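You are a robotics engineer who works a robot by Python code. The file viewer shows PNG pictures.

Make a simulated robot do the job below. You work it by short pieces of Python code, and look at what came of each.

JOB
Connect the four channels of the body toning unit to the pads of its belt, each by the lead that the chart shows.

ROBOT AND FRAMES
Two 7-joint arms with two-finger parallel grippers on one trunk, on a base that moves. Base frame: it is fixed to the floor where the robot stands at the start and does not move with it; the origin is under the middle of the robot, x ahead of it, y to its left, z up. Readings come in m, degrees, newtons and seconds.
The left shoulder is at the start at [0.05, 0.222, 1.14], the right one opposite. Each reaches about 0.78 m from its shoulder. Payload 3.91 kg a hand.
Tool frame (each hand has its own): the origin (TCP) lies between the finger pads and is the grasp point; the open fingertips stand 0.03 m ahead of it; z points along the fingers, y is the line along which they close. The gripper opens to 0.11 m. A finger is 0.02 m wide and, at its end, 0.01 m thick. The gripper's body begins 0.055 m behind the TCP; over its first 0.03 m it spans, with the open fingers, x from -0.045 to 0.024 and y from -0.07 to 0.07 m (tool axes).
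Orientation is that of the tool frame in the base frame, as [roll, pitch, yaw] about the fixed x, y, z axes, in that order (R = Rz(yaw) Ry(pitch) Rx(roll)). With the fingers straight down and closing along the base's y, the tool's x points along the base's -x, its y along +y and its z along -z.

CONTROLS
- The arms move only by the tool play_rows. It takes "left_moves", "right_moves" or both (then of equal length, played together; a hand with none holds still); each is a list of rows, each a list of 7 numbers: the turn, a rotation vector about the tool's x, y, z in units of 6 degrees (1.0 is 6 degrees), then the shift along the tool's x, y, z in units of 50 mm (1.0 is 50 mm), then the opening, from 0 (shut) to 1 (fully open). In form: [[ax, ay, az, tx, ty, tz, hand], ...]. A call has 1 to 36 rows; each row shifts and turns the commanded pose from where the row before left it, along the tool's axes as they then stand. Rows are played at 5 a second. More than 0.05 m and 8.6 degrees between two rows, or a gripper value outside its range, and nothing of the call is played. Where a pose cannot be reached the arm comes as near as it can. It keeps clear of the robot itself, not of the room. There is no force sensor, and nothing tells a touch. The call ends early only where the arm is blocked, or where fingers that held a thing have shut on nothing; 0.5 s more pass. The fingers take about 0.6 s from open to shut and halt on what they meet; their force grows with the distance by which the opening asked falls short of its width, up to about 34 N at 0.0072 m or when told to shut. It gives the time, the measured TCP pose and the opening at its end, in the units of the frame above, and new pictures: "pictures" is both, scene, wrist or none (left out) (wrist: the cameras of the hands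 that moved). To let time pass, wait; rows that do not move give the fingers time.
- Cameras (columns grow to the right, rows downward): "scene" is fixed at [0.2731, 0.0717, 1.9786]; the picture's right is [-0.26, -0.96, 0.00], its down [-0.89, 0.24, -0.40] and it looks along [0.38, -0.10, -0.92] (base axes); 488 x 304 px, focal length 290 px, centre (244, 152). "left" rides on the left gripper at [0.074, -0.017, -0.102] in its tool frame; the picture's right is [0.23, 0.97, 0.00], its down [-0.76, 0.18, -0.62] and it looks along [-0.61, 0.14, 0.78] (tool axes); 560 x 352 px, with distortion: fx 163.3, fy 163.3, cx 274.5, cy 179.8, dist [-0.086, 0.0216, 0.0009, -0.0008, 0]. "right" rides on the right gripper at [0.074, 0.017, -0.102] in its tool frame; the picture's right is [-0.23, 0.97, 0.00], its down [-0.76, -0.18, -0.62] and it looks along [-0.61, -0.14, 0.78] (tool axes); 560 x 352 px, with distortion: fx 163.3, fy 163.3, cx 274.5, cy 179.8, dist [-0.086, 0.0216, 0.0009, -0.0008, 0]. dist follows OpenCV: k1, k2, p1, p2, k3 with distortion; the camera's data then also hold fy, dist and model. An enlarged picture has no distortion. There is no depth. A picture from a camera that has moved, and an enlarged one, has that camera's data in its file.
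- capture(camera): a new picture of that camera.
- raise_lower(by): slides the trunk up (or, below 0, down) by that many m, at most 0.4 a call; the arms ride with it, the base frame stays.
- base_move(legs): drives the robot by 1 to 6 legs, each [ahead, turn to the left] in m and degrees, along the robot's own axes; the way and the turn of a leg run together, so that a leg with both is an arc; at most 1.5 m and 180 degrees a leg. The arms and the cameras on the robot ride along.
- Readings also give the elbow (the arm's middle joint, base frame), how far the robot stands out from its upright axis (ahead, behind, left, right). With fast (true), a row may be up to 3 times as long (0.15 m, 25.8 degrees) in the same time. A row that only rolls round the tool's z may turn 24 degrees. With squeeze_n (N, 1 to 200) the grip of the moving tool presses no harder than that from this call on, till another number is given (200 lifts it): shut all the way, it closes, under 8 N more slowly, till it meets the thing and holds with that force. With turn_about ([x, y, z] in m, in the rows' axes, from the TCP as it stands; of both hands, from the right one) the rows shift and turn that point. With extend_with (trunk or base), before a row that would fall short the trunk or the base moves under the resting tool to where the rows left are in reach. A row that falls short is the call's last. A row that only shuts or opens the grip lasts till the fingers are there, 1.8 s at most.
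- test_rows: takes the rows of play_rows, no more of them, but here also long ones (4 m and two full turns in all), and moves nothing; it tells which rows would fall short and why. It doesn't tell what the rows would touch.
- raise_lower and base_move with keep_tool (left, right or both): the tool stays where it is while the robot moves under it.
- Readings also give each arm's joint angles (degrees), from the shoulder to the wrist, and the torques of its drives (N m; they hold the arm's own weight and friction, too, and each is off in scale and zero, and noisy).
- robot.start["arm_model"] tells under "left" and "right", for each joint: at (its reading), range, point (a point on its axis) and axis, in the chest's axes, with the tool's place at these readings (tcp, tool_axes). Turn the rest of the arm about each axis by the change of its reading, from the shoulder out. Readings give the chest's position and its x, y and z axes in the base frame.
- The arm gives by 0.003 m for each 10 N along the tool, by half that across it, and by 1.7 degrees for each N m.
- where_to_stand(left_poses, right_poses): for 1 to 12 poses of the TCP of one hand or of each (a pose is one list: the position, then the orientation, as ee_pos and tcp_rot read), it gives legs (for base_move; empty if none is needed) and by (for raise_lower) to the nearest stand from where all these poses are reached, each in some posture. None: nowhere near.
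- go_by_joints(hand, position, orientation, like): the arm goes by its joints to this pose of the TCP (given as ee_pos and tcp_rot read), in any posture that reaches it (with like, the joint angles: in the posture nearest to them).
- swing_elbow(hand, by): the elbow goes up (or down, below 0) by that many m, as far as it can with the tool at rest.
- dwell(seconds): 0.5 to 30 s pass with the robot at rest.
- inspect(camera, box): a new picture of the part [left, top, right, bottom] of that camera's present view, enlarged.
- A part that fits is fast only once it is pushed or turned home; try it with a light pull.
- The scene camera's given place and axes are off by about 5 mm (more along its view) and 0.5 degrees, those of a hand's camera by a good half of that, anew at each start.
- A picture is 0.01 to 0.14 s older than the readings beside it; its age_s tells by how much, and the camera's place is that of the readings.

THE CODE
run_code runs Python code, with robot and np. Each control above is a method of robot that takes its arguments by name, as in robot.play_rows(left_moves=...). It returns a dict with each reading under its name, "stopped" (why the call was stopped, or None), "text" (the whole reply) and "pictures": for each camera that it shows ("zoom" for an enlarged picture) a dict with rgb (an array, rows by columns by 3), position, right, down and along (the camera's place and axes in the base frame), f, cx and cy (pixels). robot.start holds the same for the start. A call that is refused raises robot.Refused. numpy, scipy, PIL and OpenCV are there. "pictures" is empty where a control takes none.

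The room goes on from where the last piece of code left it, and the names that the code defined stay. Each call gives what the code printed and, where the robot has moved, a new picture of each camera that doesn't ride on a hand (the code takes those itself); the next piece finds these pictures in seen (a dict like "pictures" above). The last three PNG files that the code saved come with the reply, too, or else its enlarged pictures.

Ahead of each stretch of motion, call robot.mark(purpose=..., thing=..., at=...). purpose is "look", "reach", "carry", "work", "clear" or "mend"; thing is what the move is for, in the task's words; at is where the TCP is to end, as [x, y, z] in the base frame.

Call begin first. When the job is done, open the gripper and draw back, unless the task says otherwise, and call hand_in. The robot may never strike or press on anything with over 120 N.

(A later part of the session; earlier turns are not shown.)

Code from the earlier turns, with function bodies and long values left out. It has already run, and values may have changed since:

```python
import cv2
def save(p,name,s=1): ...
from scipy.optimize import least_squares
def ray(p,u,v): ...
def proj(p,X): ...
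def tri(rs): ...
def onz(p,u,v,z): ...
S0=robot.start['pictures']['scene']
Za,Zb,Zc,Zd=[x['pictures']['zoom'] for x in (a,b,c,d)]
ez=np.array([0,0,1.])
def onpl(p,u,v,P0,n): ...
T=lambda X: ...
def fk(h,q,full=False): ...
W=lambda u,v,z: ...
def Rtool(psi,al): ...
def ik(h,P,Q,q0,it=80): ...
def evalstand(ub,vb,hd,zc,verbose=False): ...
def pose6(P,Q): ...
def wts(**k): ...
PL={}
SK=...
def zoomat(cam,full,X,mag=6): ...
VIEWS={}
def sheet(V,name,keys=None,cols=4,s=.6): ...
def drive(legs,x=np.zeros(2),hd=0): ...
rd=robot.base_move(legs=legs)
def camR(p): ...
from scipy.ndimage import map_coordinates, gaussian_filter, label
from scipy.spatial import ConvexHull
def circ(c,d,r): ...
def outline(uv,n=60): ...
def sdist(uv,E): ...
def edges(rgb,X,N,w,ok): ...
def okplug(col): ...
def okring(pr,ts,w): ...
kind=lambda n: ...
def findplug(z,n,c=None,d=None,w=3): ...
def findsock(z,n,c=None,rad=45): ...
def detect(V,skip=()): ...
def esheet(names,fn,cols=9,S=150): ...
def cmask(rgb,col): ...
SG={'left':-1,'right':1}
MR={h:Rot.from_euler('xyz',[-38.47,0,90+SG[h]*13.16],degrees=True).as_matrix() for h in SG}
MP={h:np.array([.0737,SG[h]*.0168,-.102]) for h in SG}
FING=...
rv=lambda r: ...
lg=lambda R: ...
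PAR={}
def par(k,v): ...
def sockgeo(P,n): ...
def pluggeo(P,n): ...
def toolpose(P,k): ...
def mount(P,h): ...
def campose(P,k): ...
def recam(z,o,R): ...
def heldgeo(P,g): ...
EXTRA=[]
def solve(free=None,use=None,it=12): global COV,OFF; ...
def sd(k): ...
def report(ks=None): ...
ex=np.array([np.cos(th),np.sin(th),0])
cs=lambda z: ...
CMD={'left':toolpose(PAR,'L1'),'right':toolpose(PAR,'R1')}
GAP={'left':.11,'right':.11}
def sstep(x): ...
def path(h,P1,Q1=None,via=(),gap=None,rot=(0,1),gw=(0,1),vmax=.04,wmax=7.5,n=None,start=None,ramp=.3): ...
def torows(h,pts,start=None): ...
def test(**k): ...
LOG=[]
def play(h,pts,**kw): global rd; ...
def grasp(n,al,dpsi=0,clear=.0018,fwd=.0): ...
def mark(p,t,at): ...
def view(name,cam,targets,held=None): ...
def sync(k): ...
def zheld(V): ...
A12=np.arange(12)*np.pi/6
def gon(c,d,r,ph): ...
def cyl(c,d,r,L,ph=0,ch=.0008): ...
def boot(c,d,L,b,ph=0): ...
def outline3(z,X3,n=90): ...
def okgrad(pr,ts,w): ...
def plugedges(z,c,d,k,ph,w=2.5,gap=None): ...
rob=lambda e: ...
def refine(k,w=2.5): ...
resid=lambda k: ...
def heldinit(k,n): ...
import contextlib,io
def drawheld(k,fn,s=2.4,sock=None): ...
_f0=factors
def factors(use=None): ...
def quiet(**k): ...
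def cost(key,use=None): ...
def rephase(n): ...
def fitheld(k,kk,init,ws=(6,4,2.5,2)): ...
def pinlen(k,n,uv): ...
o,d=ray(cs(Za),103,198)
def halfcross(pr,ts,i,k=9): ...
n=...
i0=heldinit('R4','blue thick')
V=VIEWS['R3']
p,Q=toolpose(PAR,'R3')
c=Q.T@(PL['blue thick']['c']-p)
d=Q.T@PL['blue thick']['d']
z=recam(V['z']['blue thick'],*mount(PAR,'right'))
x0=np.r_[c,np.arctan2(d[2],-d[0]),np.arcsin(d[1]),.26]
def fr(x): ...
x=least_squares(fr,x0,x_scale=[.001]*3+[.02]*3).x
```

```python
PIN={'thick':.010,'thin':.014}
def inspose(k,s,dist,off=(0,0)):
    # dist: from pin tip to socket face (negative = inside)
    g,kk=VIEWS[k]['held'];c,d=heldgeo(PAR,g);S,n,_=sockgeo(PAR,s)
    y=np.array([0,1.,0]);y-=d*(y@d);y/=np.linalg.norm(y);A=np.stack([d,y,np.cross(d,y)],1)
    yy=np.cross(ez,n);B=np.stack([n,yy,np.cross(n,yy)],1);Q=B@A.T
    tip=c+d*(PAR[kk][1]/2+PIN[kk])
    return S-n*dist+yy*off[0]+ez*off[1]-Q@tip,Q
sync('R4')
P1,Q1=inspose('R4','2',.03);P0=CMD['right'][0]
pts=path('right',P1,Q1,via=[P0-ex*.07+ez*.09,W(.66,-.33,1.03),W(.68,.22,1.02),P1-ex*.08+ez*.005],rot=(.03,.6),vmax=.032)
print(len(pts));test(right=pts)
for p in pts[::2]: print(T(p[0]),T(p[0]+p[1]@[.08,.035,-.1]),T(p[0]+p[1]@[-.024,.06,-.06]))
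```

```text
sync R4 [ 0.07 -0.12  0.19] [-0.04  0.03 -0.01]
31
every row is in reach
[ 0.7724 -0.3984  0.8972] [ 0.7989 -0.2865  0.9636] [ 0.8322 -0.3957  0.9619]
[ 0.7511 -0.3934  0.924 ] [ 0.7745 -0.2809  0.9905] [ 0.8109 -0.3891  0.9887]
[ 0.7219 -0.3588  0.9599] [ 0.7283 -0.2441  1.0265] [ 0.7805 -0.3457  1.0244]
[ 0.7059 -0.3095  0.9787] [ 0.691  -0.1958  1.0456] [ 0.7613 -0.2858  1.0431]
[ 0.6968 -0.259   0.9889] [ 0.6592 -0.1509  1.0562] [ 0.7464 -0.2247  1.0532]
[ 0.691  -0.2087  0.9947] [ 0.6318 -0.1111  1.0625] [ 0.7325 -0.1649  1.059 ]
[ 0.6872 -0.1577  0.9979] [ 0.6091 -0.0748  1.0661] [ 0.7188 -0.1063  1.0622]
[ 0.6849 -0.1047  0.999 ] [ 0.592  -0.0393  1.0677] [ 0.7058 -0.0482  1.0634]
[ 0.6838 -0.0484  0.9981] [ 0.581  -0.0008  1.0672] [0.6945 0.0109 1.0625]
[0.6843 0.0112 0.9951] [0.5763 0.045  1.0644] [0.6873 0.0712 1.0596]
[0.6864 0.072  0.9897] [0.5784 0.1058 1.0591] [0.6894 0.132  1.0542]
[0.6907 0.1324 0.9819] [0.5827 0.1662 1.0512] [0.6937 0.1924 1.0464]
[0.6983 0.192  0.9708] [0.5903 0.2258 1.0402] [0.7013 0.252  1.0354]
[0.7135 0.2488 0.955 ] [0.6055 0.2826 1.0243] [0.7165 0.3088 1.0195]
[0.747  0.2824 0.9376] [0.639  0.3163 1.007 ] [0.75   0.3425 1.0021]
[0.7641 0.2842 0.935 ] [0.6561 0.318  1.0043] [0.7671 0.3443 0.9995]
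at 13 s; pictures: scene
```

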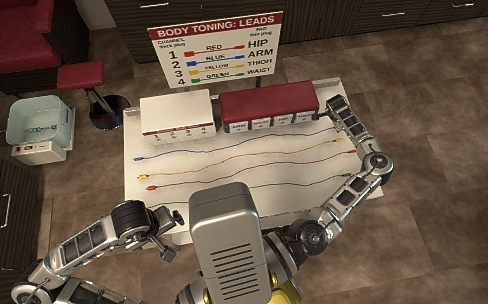

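```python
mark("carry","blue lead's thick plug to channel 2",inspose('R4','2',0)[0])
play('right',pts)
def sockedges(k,w=2.5):
    V=VIEWS[k];cp=campose(PAR,k);p,Q=toolpose(PAR,k);o=mount(PAR,V['cam'])[0]
    for n in V['z']:
        if n not in SK or n in V.get('skip',()): continue
        z=recam(V['z'][n],*cp);X,N=outline(proj(z,circ(*sockgeo(PAR,n))),70);m=np.ones(len(X),bool);zt_=recam(z,*mount(PAR,V['cam']))
        for s_ in (-1,1):
            for x_,y_,z0,z1 in ((.0105,.0105,-.0,.031),(.012,.02,-.05,.015)):
                box=np.array([[a*x_,s_*(V['gap']/2+b),c] for a in (-1,1) for b in (-.001,y_) for c in (z0,z1)]);m&=sdist(proj(zt_,box),X)>3
        if 'held' in V:
            g,kk=V['held'];m&=sdist(proj(zt_,cyl(*heldgeo(PAR,g),*PAR[kk])),X)>4
        E=edges(z['rgb'],X[m],N[m],w,okring)
        if len(E)>=12: V['E'][n]=E
        else: V['E'].pop(n,None)
def state(k,s):
    V=VIEWS[k];g,kk=V['held'];c,d=heldgeo(PAR,g);p,Q=toolpose(PAR,k);S,n,_=sockgeo(PAR,s);B=np.stack([n,np.cross(ez,n),ez],1)
    e=B.T@(p+Q@(c+d*(PAR[kk][1]/2+PIN[kk]))-S);a=B.T@Q@d
    print(k,'pin tip from socket (in,left,up) mm',np.round(e*1000,2),'yaw,pitch',np.degrees(a[1:]).round(2),'shoulder gap',round((PIN[kk]-e[0])*1000,2));return e
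def sview(k,h,socks,prev,s,full=False):
    V=view(k,h,socks);zheld(V);kk=VIEWS[prev]['held'][1]
    fitheld(k,kk,PAR['h'+prev]);quiet(free=['v'+k],use=[k])
    for w in (4,2): sockedges(k,w);quiet(free=['v'+k],use=[k])
    if full: solve()
    resid(k);drawheld(k,'h.png',sock=s);save(V['full']['rgb'][::-1,::-1].copy(),'f.png',2);sync(k);return state(k,s)
e=sview('R5','right',['1','2','3','4','ARM'],'R4','2',True);report(['u','b','zt','mright']);esheet(['R5'],'e.png',cols=6,S=220)
```

```text
right t 19.5 stopped None TCP [0.7653 0.2838 0.9327] err mm [ 1.2 -0.4 -2.3] deg [ 0.22 -0.15  0.05] gap 0.0153 
 q [94.6, 3.8, -104.4, 59.2, -97.2, 76.1, -101.4] tq [15.47, 0.42, 5.11, -0.36, -0.48, -0.16, 0.13] chest [0.2083 0.0932 1.1401]
hR5 [ 0.18  0.13 26.64] [ 18.48  -0.43 -14.68] +- [0.17 0.06 0.27] [0.21 0.17 1.05]
R5 {'held': (69, 0.24)}
cost 679.9 iters 4
R5 {'held': (69, 0.23), '1': (70, 0.1), '4': (70, 0.09), 'ARM': (70, 0.14), '2': (23, 0.13)}
sync R5 [ 1.49 -0.03 -2.27] [ 0.13 -0.12  0.04]
R5 pin tip from socket (in,left,up) mm [-29.76  -0.61  -1.28] yaw,pitch [0.16 0.13] shoulder gap 39.76
u [847.21 178.24 909.01 -91.2   62.    12.08] +- [0.44 0.31 0.71 0.81 0.06 0.02]
b [ 801.69 -191.78  909.21  -90.48   92.06    9.16] +- [0.28 0.33 0.71 0.79 0.06 0.03]
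zt [859.54] +- [0.7]
mright [ 1.61  1.05 -1.35  0.95 -2.31 -2.28] +- [0.23 0.19 0.65 0.6  0.69 0.6 ]
at 20 s; pictures: scene, h.png, f.png, e.png
```

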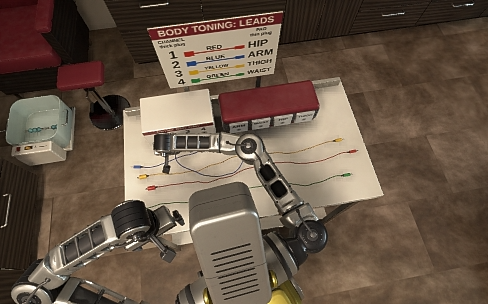

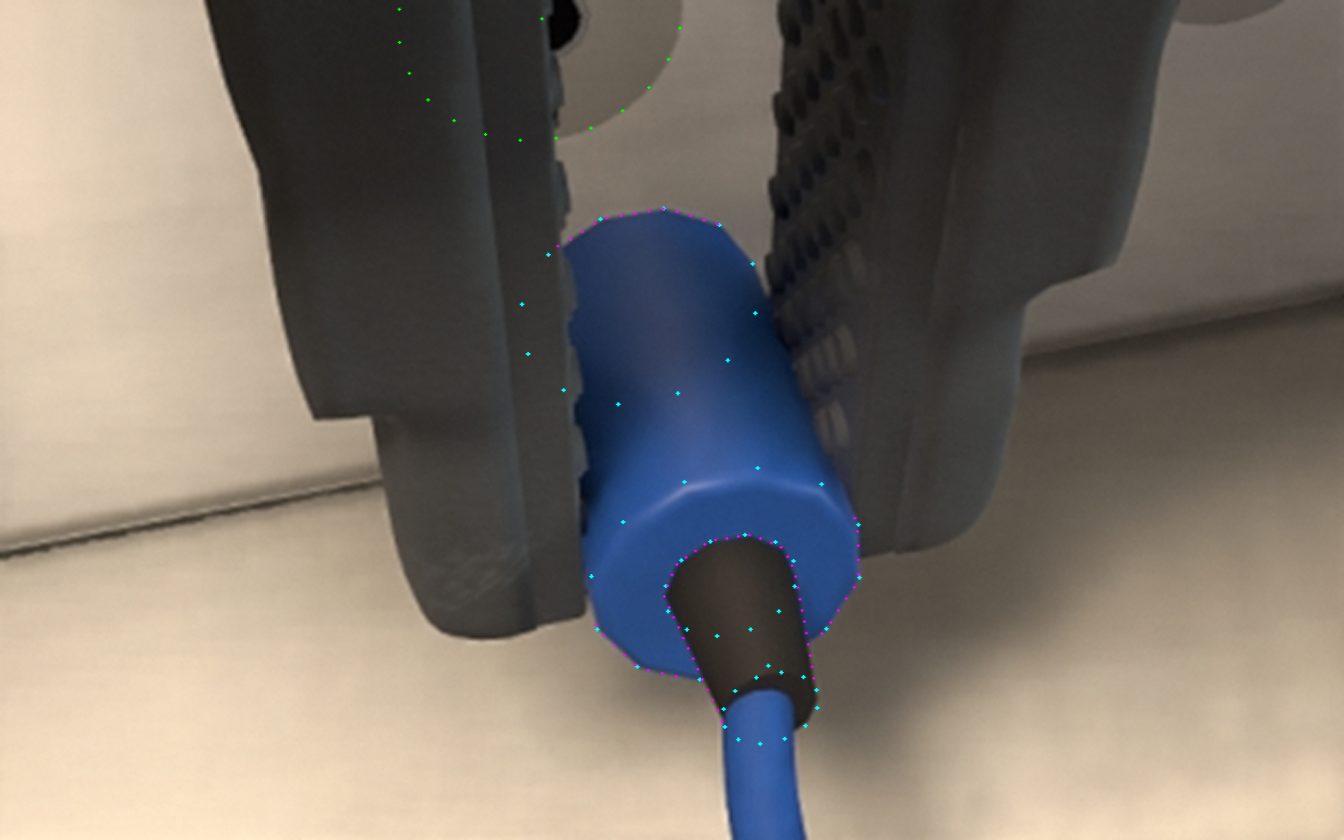

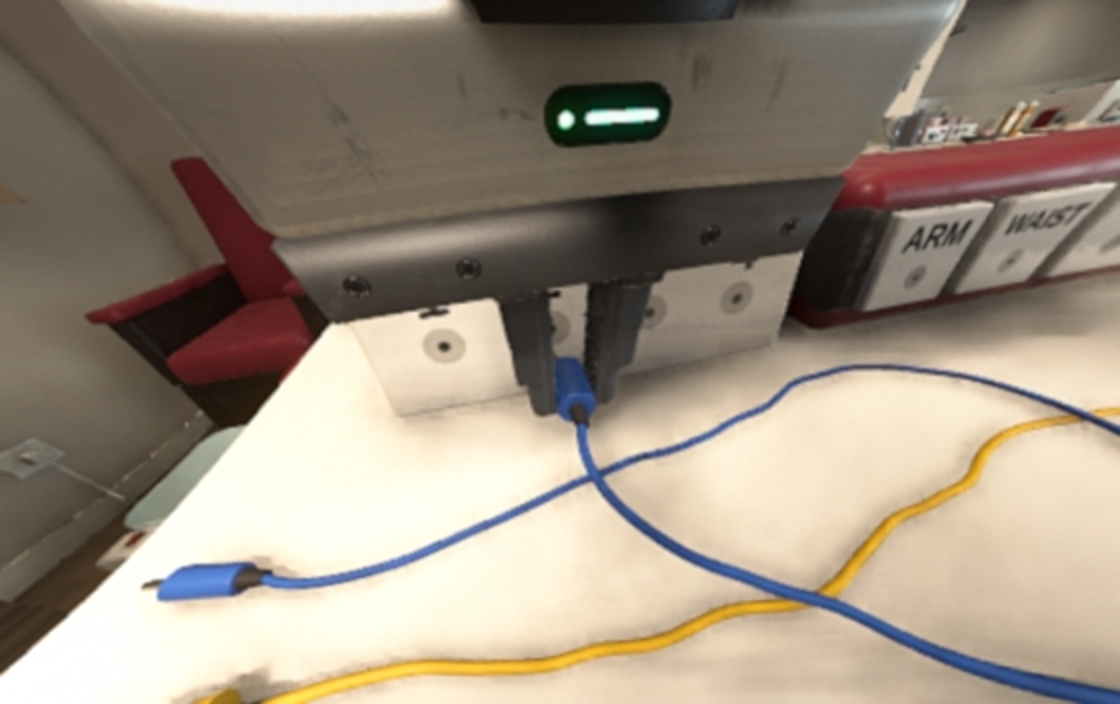

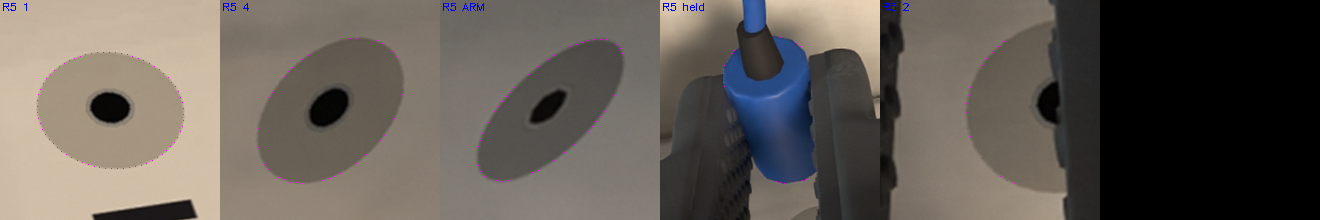

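```python
P1,Q1=inspose('R5','2',.003)
play('right',path('right',P1,Q1,via=[inspose('R5','2',.018)[0]],vmax=.012))
e=sview('R6','right',['1','2','3','4','ARM'],'R5','2',True)
```

```text
right t 20.7 stopped None TCP [0.7908 0.2844 0.9376] err mm [-1.6 -0.4  3.6] deg [ 0.04 -0.16 -0.19] gap 0.0153 
 q [93.8, 1.6, -103.8, 50.5, -96.2, 75.7, -108.0] tq [16.29, 0.2, 4.76, -0.92, -0.44, -0.04, 0.06] chest [0.2083 0.0932 1.1401]
hR6 [ 0.01 -0.01 26.65] [18.53 -0.57 14.83] +- [0.16 0.06 0.27] [0.21 0.17 1.06]
R6 {'held': (69, 0.27)}
cost 719.2 iters 3
R6 {'held': (69, 0.24), '1': (70, 0.12), '3': (47, 0.13), '4': (70, 0.09), 'ARM': (70, 0.1)}
sync R6 [-1.35 -0.7   3.  ] [-0.   -0.12 -0.18]
R6 pin tip from socket (in,left,up) mm [-4.05 -0.68  2.74] yaw,pitch [0.05 0.09] shoulder gap 14.05
at 21 s; pictures: scene, h.png, f.png
```

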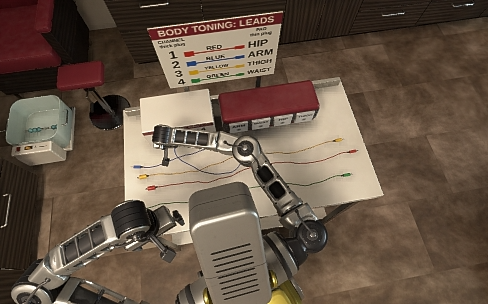

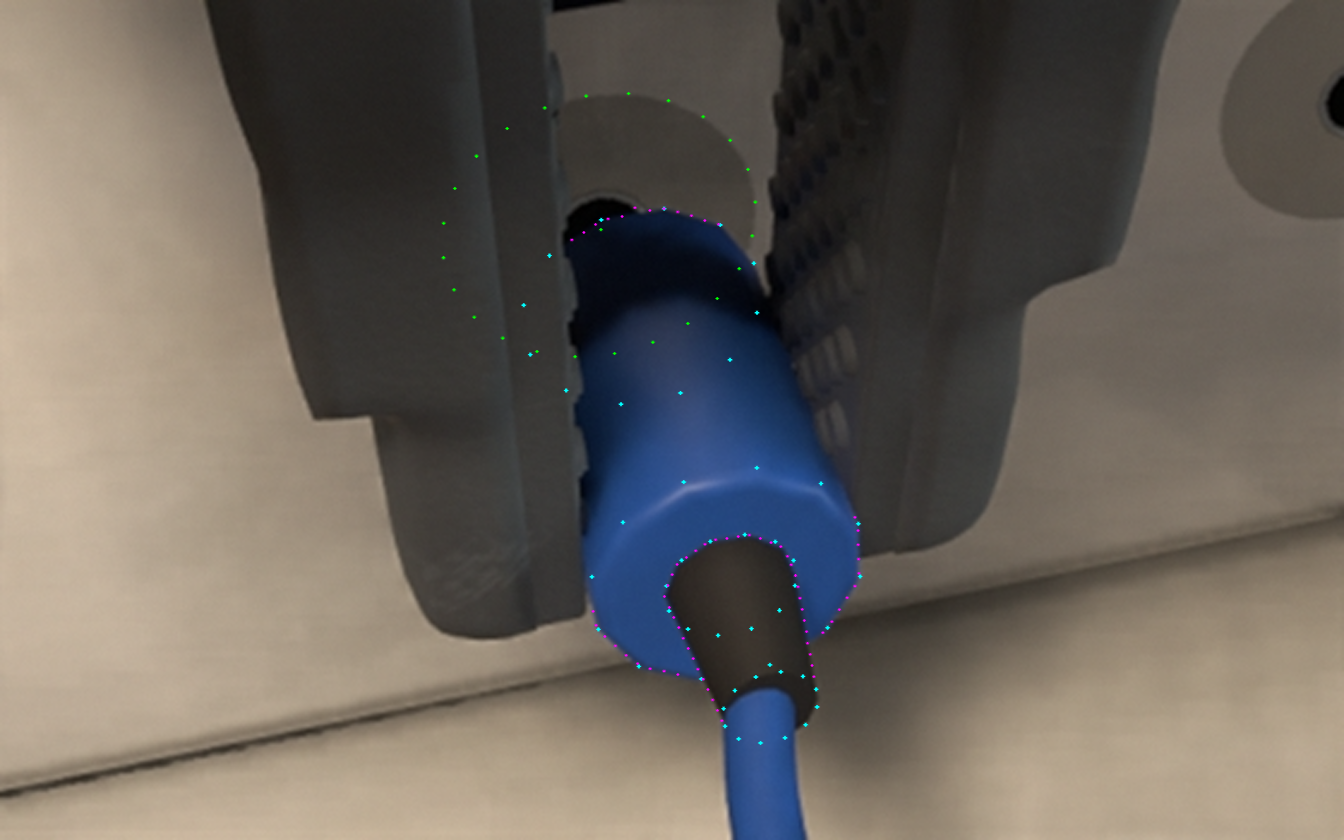

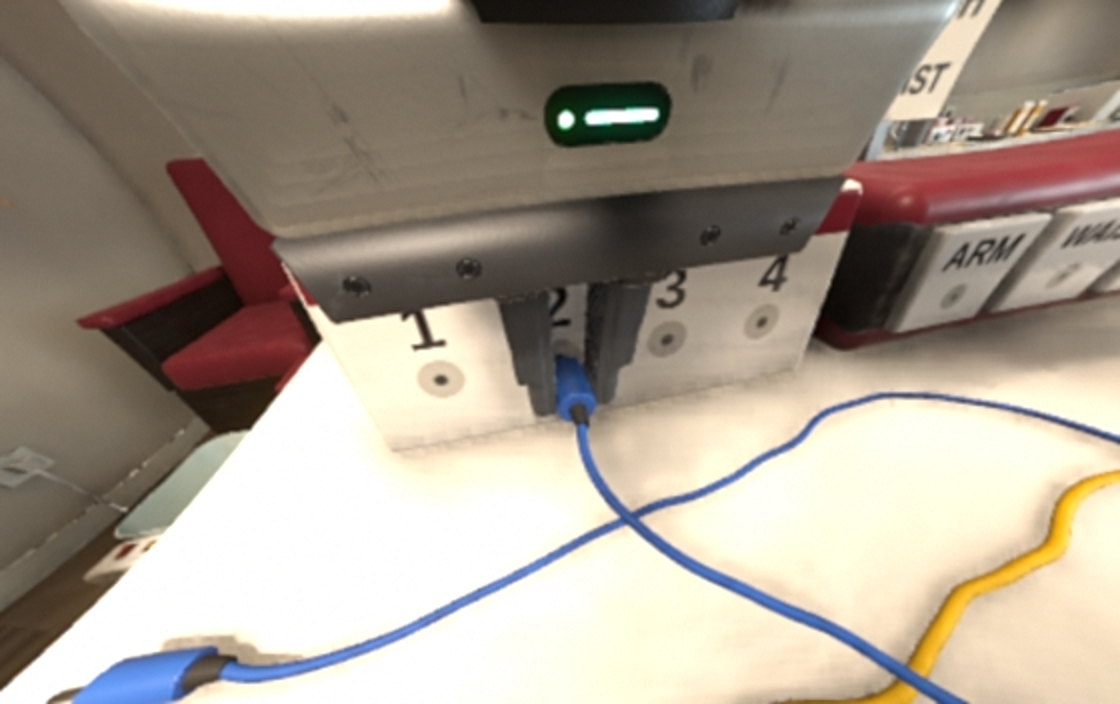

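```python
def lin(h,P1,Q1=None,fr=(.5,1,1),gap=None):
    P0,Q0=CMD[h];Q1=Q0 if Q1 is None else Q1;w=lg(Q0.T@Q1)
    return [(P0+(P1-P0)*f,Q0@rv(w*f),GAP[h] if gap is None else gap) for f in fr]
def nudge(h,s,e,to,fr=(.5,1,1)):
    n=sockgeo(PAR,s)[1];B=np.stack([n,np.cross(ez,n),ez],1)
    return lin(h,CMD[h][0]+B@(np.array(to)-e),None,fr)
play('right',nudge('right','2',e,[-.001,0,0.0002]))
e=sview('R7','right',['1','2','3','4','ARM'],'R6','2')
```

```text
right t 21.4 stopped None TCP [0.7936 0.2847 0.9347] err mm [-0.6 -0.1  0.2] deg [ 0.14 -0.04 -0.01] gap 0.0153 
 q [93.2, 0.9, -103.8, 48.8, -96.2, 75.3, -109.0] tq [15.98, 1.06, 4.33, -0.49, -0.52, -0.18, 0.11] chest [0.2083 0.0932 1.1401]
hR7 [-0.04 -0.01 26.86] [ 18.54  -0.57 -14.77] +- [0.16 0.06 0.27] [0.22 0.18 1.09]
R7 {'held': (70, 0.27)}
R7 {'held': (70, 0.27), '1': (70, 0.13), '3': (53, 0.16), '4': (70, 0.19), 'ARM': (70, 0.15)}
sync R7 [ 0.12  0.46 -0.91] [ 0.    0.   -0.03]
R7 pin tip from socket (in,left,up) mm [-0.75  0.44 -0.8 ] yaw,pitch [0.08 0.12] shoulder gap 10.75
at 21 s; pictures: scene, h.png, f.png
```

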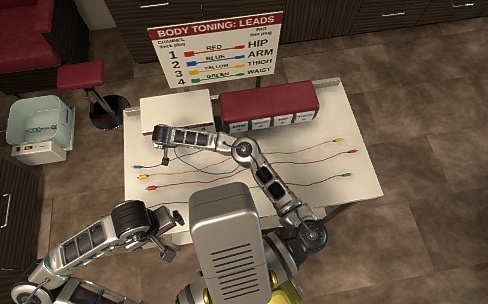

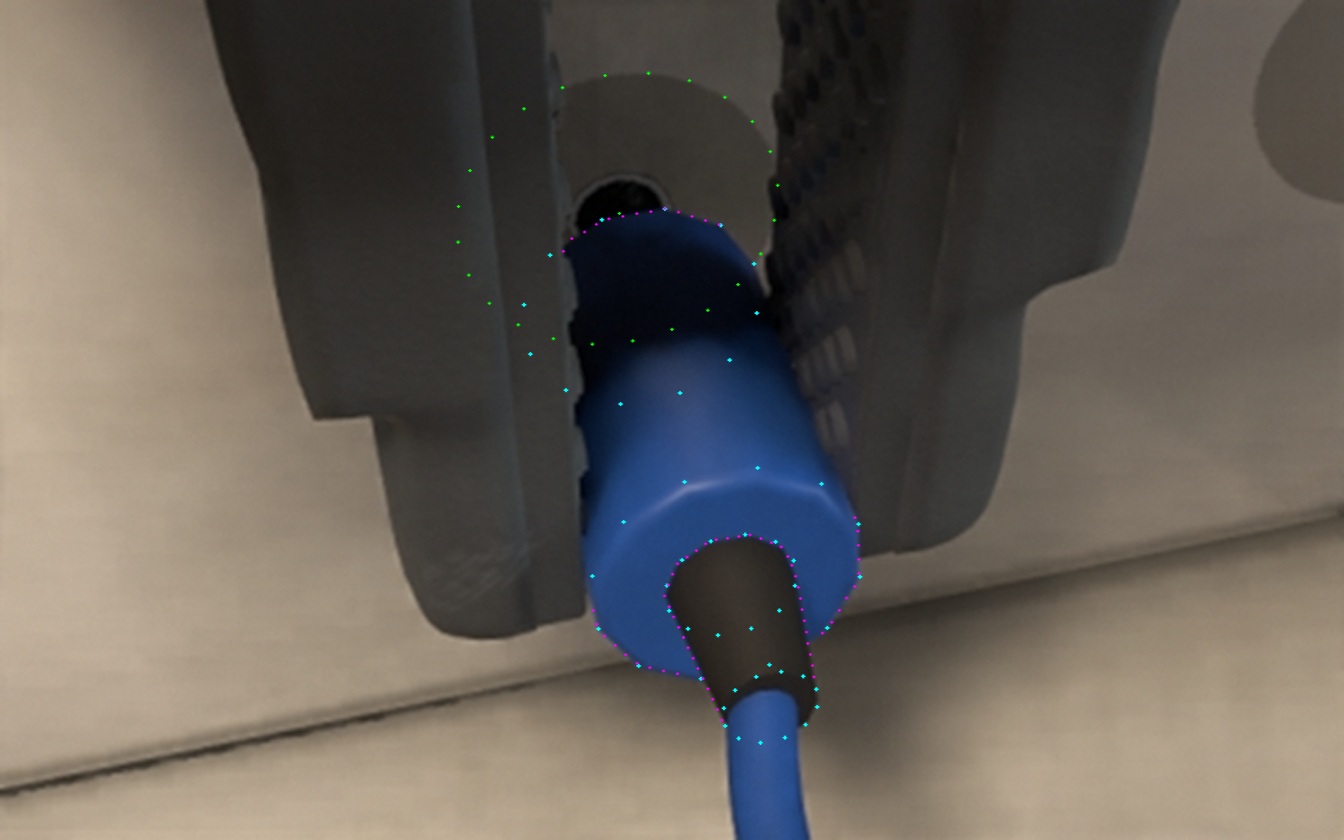

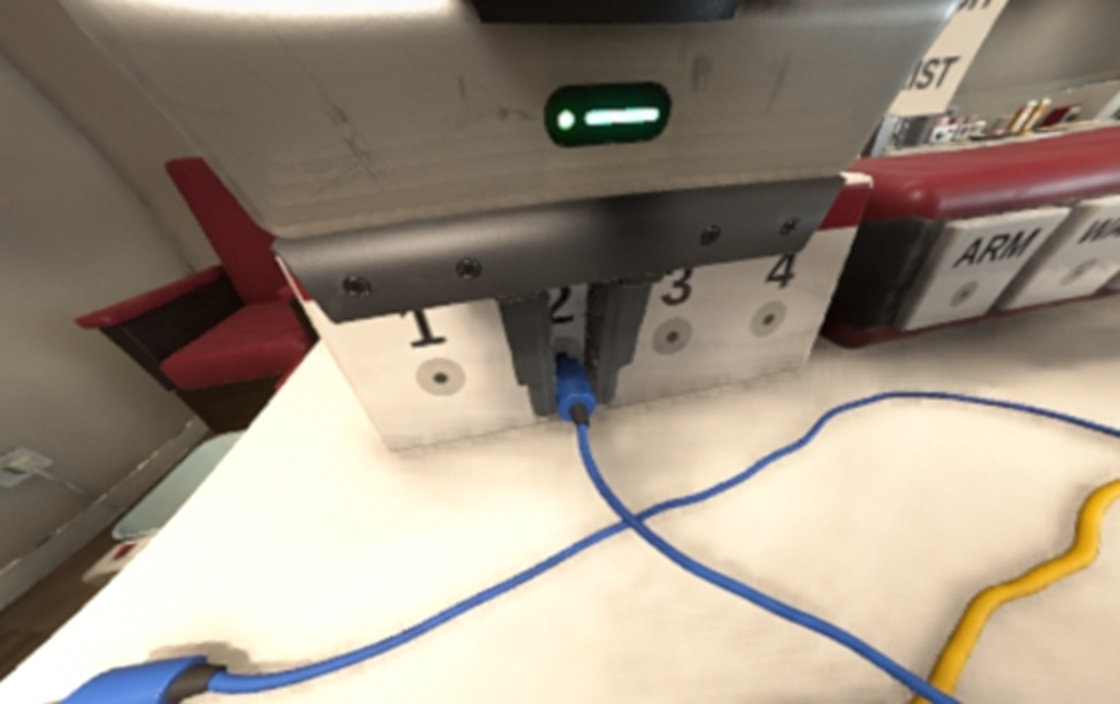

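```python
mark("work","blue lead's thick plug into channel 2",inspose('R7','2',-.01)[0])
play('right',nudge('right','2',e,[.005,.0002,-.0004],fr=(.3,.65,1)))
e=sview('R8','right',['1','2','3','4','ARM'],'R7','2')
```

```text
right t 22.3 stopped None TCP [0.7992 0.2848 0.9343] err mm [-0.8 -0.2  0.3] deg [-0.07  0.76  0.3 ] gap 0.0153 
 q [92.9, 0.2, -103.4, 46.1, -95.5, 75.5, -110.8] tq [17.52, 2.44, 4.27, -2.48, -1.34, -0.24, 0.05] chest [0.2079 0.0933 1.1401]
hR8 [ 0.17  0.1  26.52] [ 18.59  -0.39 -14.93] +- [0.16 0.06 0.27] [0.21 0.17 1.05]
R8 {'held': (70, 0.21)}
R8 {'held': (70, 0.21), '1': (70, 0.14), '3': (62, 0.11), '4': (70, 0.12), 'ARM': (70, 0.09)}
sync R8 [-1.14 -0.19  0.48] [-0.    0.61  0.22]
R8 pin tip from socket (in,left,up) mm [ 3.29  0.1  -0.02] yaw,pitch [ 0.05 -0.54] shoulder gap 6.71
at 22 s; pictures: scene, h.png, f.png
```

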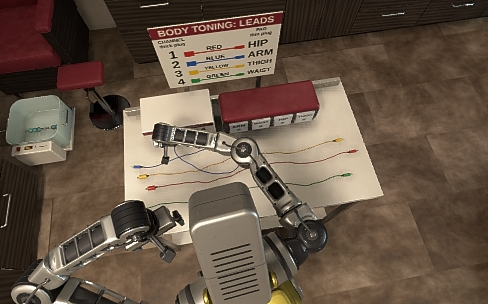

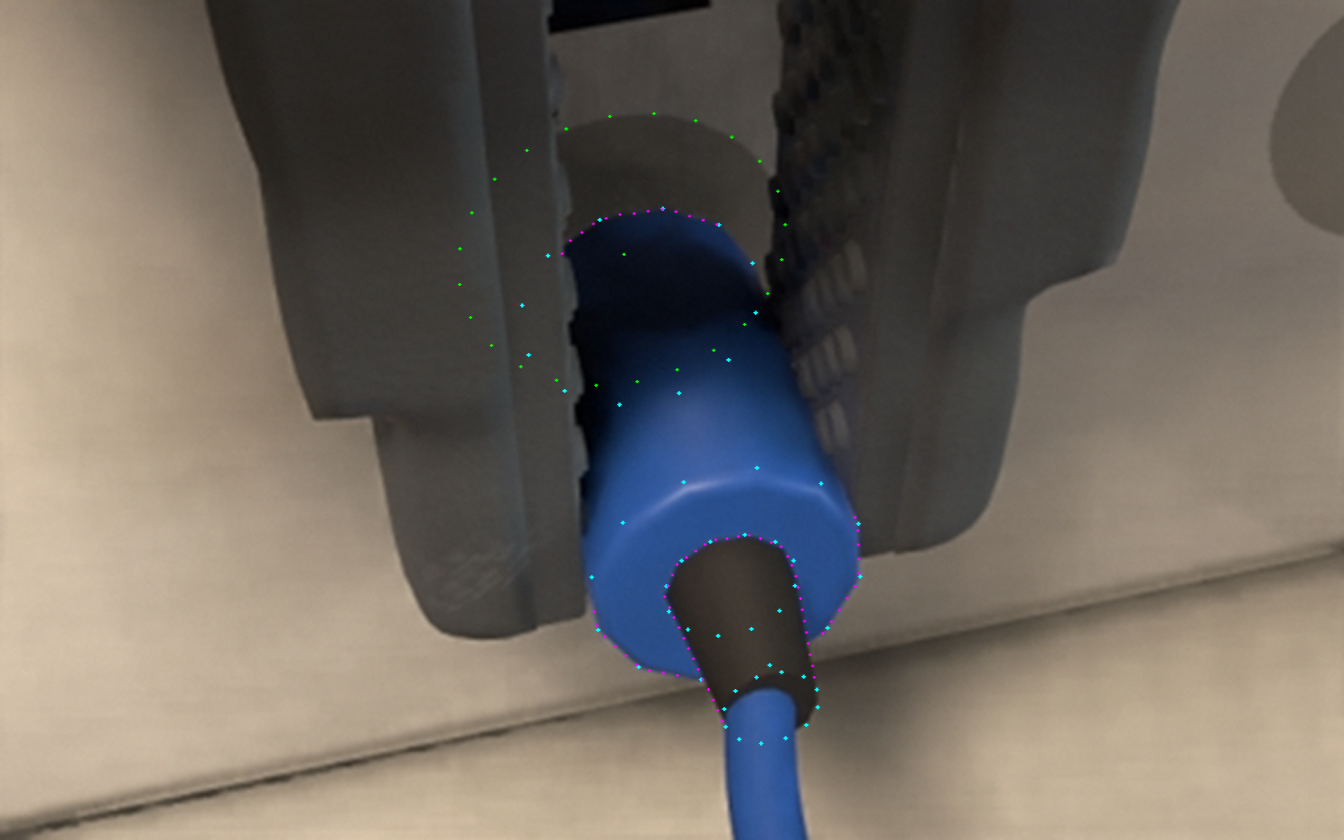

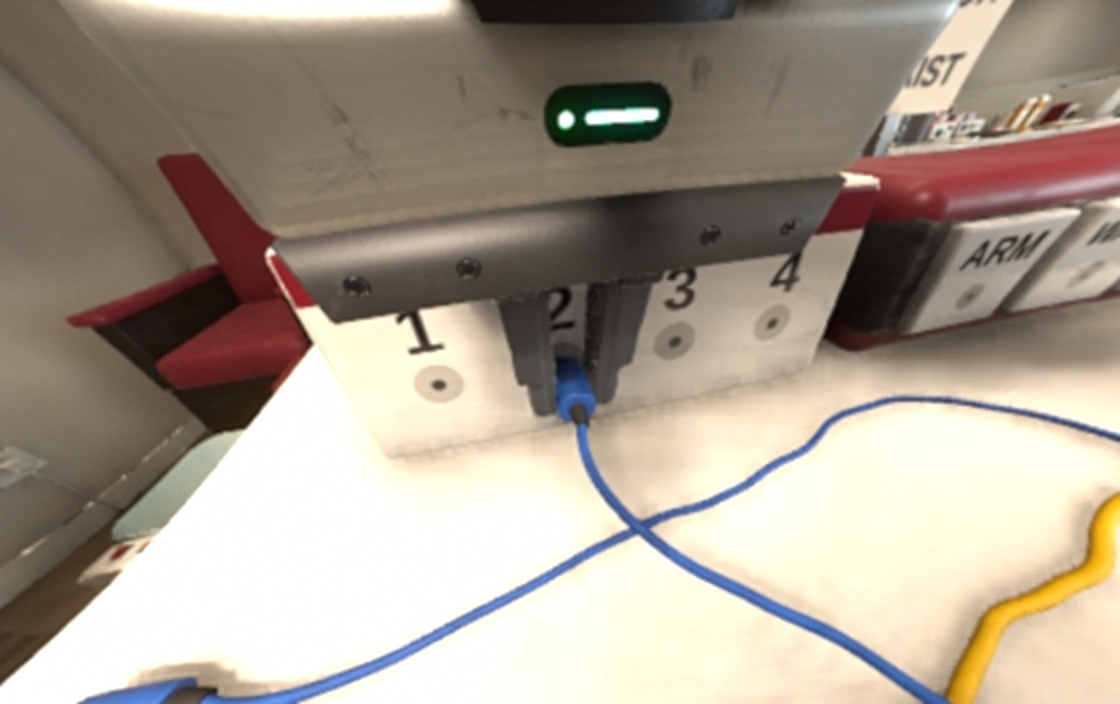

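```python
def force(h,r0,r1=None):
    r1=r1 or rd;q=r1[h+'_joint angles'];p,R,pts,axs=fk(h,q,True);p=p+R@[0,0,.027];Rc=np.array(r1['chest axes']).T
    J=np.array([Rc@np.cross(a,p-o) for a,o in zip(axs,pts)]);dt=np.array(r1[h+'_joint torques'])-r0[h+'_joint torques']
    w=1/np.array([1,1,.5,.5,.1,.1,.1]);return T(np.linalg.lstsq(J*w[:,None],dt*w,rcond=None)[0]).round(1)
free0=LOG[-2][2];print('F',force('right',free0))
play('right',nudge('right','2',e,[.0115,e[1],e[2]],fr=(.3,.6,.85,1)))
print('F',force('right',free0))
e=sview('R9','right',['1','2','3','4','ARM'],'R8','2')
```

```text
F [ 3.4 -1.1  2.1]
right t 23.4 stopped None TCP [0.8038 0.2843 0.9359] err mm [-3.2 -0.5  1.4] deg [0.16 0.35 0.18] gap 0.0153 
 q [92.4, -1.1, -103.1, 42.6, -95.1, 75.7, -113.0] tq [18.4, 2.84, 3.39, -2.82, -1.94, -1.29, 0.07] chest [0.2083 0.0932 1.1401]
F [ 8.8  2.  -0.4]
hR9 [ 0.17  0.09 26.51] [ 18.6   -0.36 -14.72] +- [0.17 0.06 0.28] [0.22 0.17 1.06]
R9 {'held': (69, 0.21)}
R9 {'held': (69, 0.21), '1': (70, 0.12), '3': (70, 0.17), '4': (70, 0.19), 'ARM': (70, 0.14)}
sync R9 [-3.11  0.22  0.13] [0.26 0.25 0.14]
R9 pin tip from socket (in,left,up) mm [ 8.27  0.11 -0.04] yaw,pitch [-0.14 -0.8 ] shoulder gap 1.73
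at 23 s; pictures: scene, h.png, f.png
```

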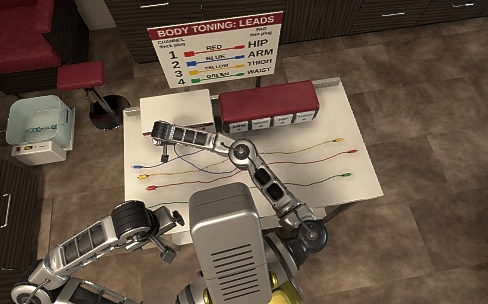

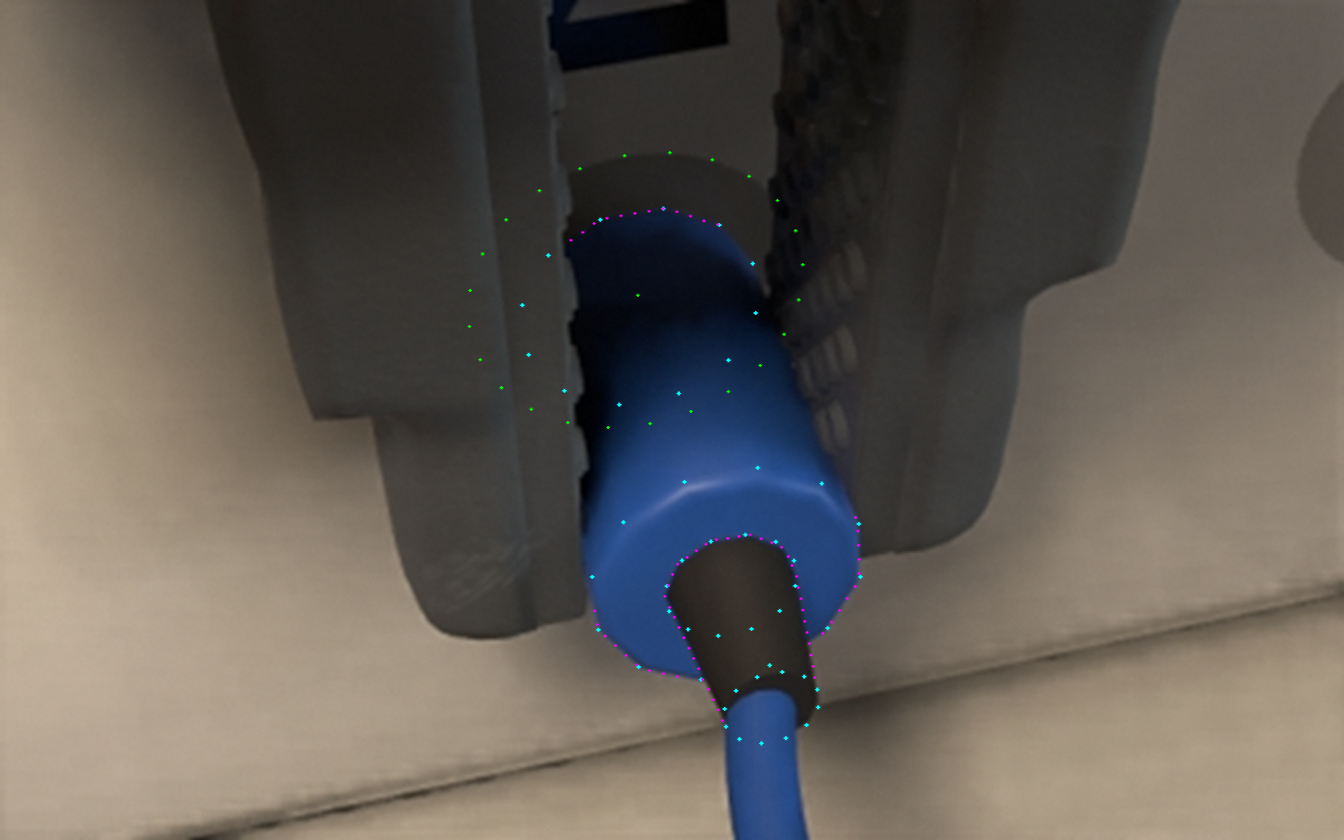

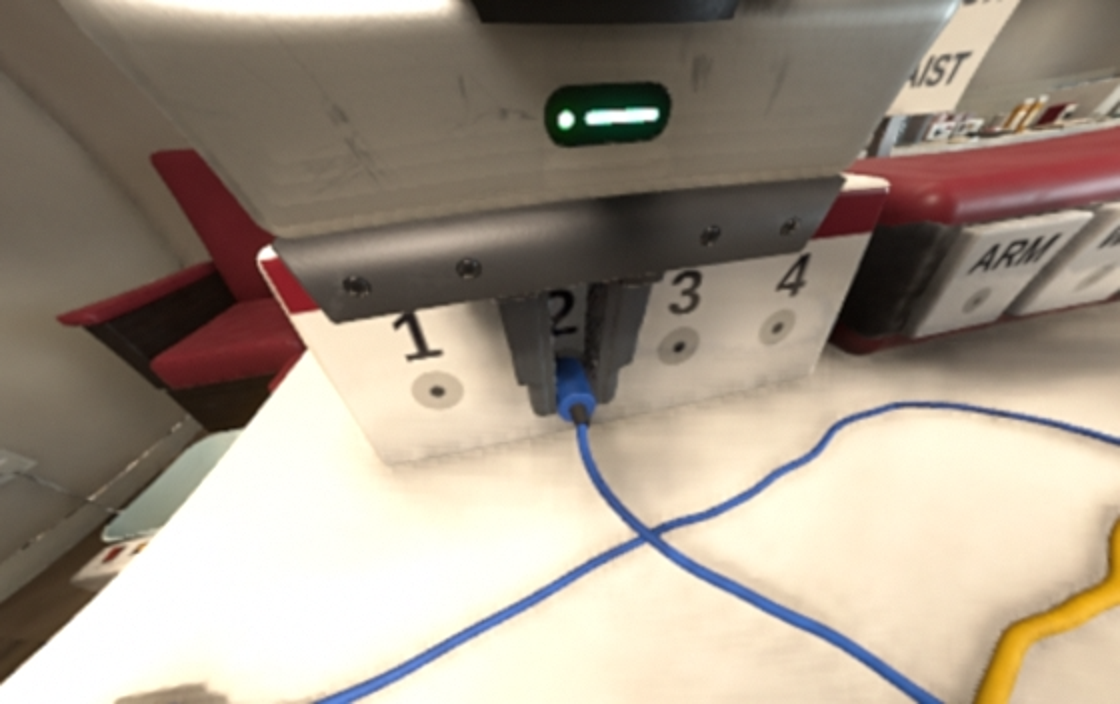

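```python
n2=sockgeo(PAR,'2')[1]
play('right',lin('right',CMD['right'][0]+n2*.004,fr=(.5,1)))
print('F',force('right',free0))
e=sview('R10','right',['1','2','3','4','ARM'],'R9','2')
```

```text
right t 24.2 stopped None TCP [0.8056 0.2846 0.936 ] err mm [-2.3 -0.5  1.4] deg [-0.07  0.4   0.13] gap 0.0153 
 q [92.1, -1.8, -102.8, 40.4, -94.5, 75.7, -114.6] tq [19.62, 4.62, 3.36, -5.07, -2.81, -2.09, -0.04] chest [0.2061 0.0934 1.1387]
F [14.5  3.4 -0.2]
hR10 [ 0.12  0.05 26.71] [ 18.73  -0.39 -14.56] +- [0.17 0.07 0.28] [0.22 0.17 1.07]
R10 {'held': (70, 0.21)}
R10 {'held': (70, 0.21), '1': (70, 0.15), '3': (70, 0.17), '4': (70, 0.15), 'ARM': (70, 0.23)}
sync R10 [-2.05 -0.16  0.14] [-0.24  0.38 -0.18]
R10 pin tip from socket (in,left,up) mm [10.16  0.11 -0.33] yaw,pitch [ 0.08 -1.31] shoulder gap -0.16
at 24 s; pictures: scene, h.png, f.png
```

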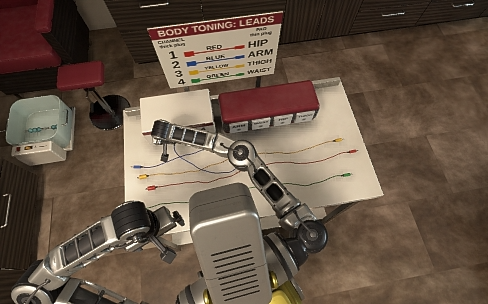

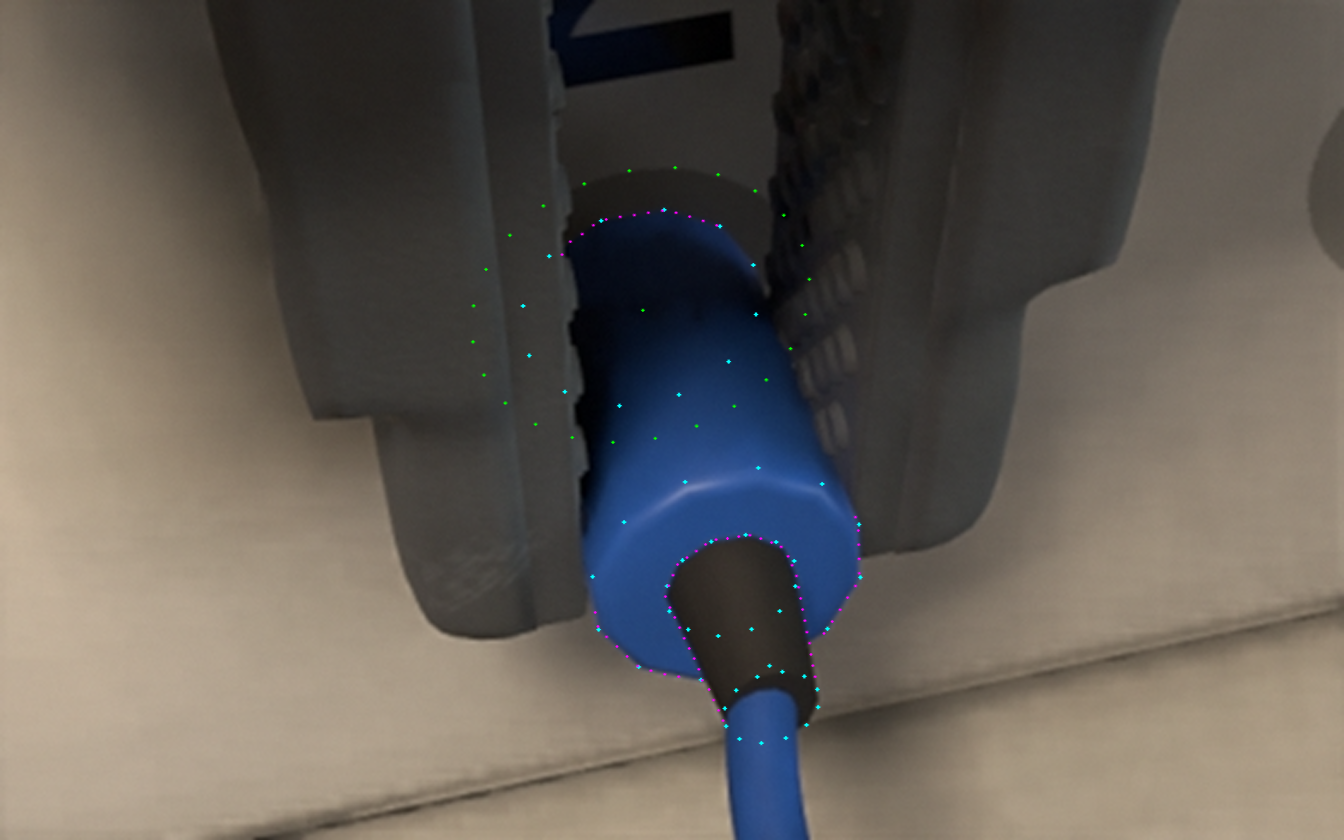

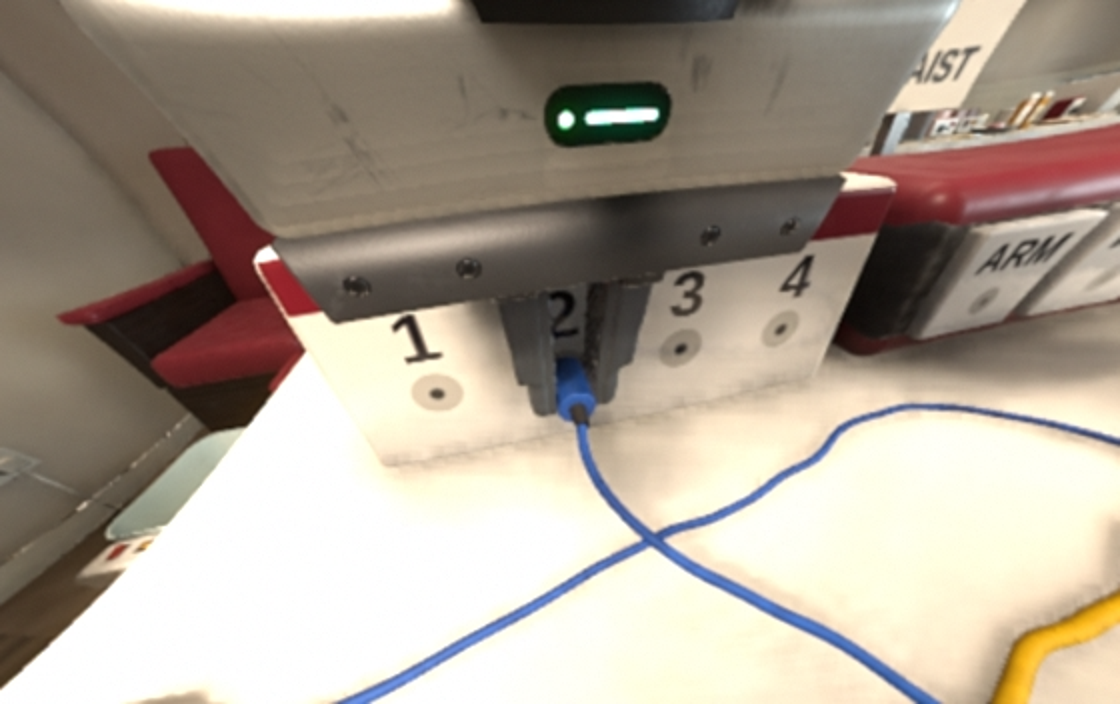

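```python
play('right',lin('right',CMD['right'][0]-n2*.0085,fr=(.4,.8,1)))
print('F',force('right',free0))
e=sview('R11','right',['1','2','3','4','ARM'],'R10','2')
```

```text
right t 25.0 stopped None TCP [0.8057 0.2845 0.9354] err mm [ 8.3 -0.4  0.6] deg [-0.36 -1.19  0.21] gap 0.0153 
 q [92.6, -0.1, -103.3, 44.4, -95.7, 74.8, -111.9] tq [16.14, 1.48, 3.57, -0.44, -0.31, 0.51, 0.15] chest [0.209  0.093  1.1385]
F [-2.2 -2.7  0.3]
hR11 [ 0.18  0.12 26.5 ] [ 18.59  -0.28 -14.65] +- [0.17 0.06 0.27] [0.22 0.17 1.04]
R11 {'held': (70, 0.21)}
R11 {'held': (70, 0.21), '1': (70, 0.18), '3': (70, 0.14), '4': (70, 0.35), 'ARM': (70, 0.2)}
sync R11 [ 8.   -0.35 -0.54] [-0.42 -1.16  0.02]
R11 pin tip from socket (in,left,up) mm [10.04  0.13  0.  ] yaw,pitch [ 0.31 -0.03] shoulder gap -0.04
at 25 s; pictures: scene, h.png, f.png
```

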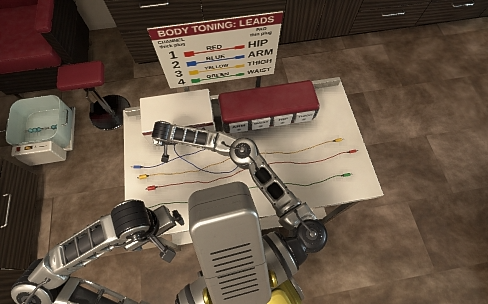

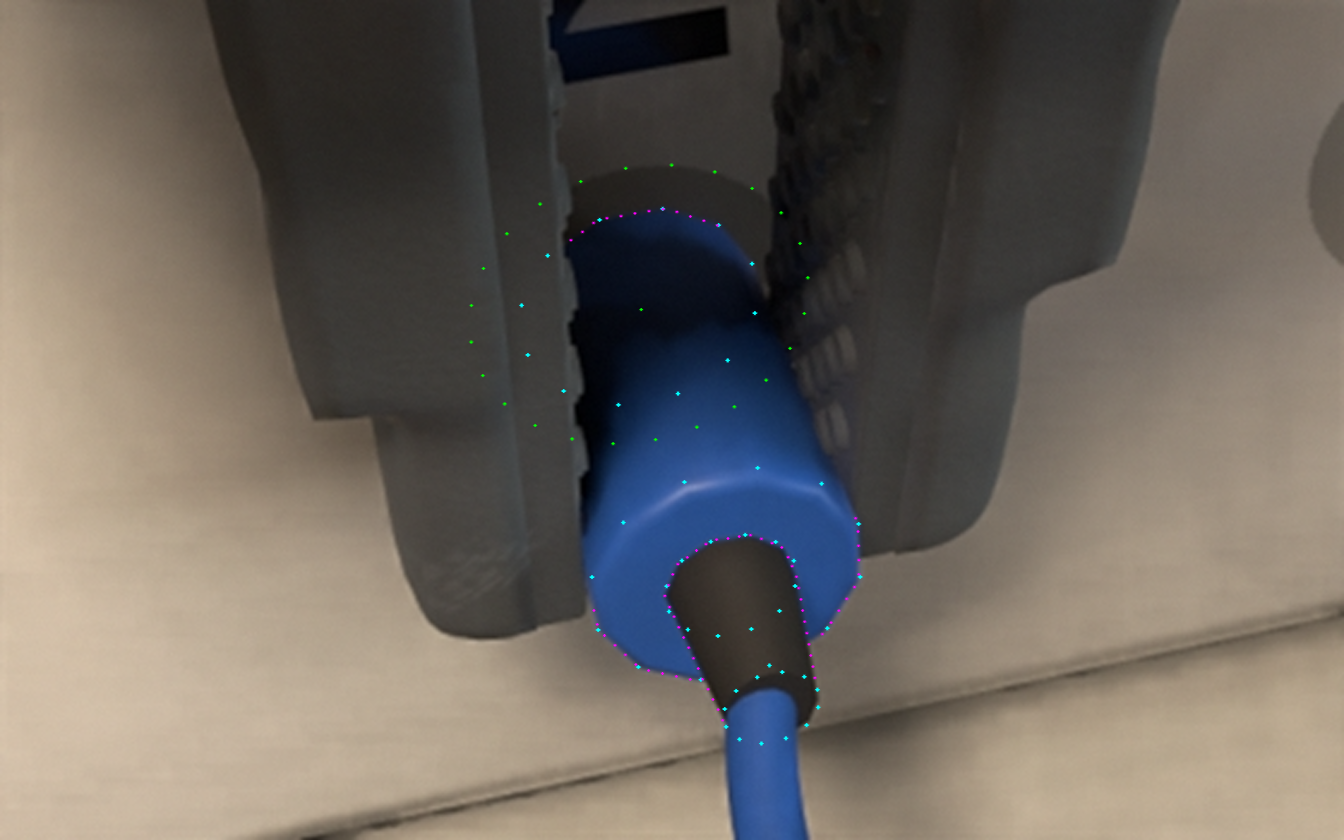

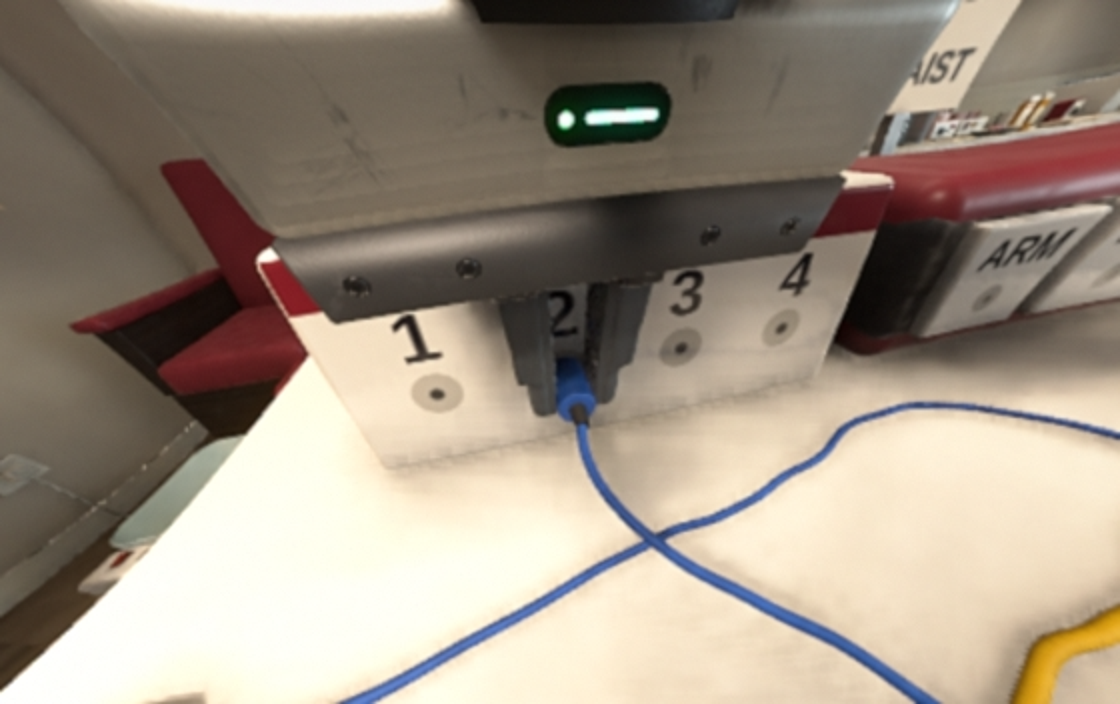

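```python
def release(h,P1,Q1,via,gap=.036,**kw):
    P0,Q0=CMD[h];g=GAP[h];GAP[h]=gap
    pts=[(P0,Q0,gap)]+path(h,P1,Q1,via=[P0-Q0[:,2]*.07,P0-Q0[:,2]*.11-ex*.02]+via,**kw);GAP[h]=g;return pts
P1=W(.74,-.05,1.03);Q1=Rtool(-30,20)
pts=release('right',P1,Q1,[W(.70,.18,1.04)],rot=(.25,1));print(len(pts));test(right=pts)
for p in pts[:8]: print(T(p[0]))
mark("clear","blue lead's thick plug",P1)
play('right',pts)
z=zoomat('scene',S0,SK['2']-ex*.02);save(z,'z.png',2)
```

```text
16
every row is in reach
[0.8054 0.2845 0.9342]
[0.8037 0.2845 0.9391]
[0.7981 0.2841 0.9538]
[0.7868 0.2816 0.9771]
[0.7676 0.268  1.0046]
[0.7504 0.2407 1.0211]
[0.7388 0.2074 1.029 ]
[0.7317 0.1725 1.0327]
right t 28.9 stopped None TCP [ 0.737  -0.0508  1.0315] err mm [-3.  -0.8  1.5] deg [ 0.07  0.1  -0.07] gap 0.0365 
 q [116.2, 62.1, -107.8, 112.1, -96.6, 94.1, -81.3] tq [9.74, -2.32, 5.84, -0.66, -0.54, 0.04, 0.04] chest [0.2087 0.0928 1.1403]
at 29 s; pictures: scene, z.png
```

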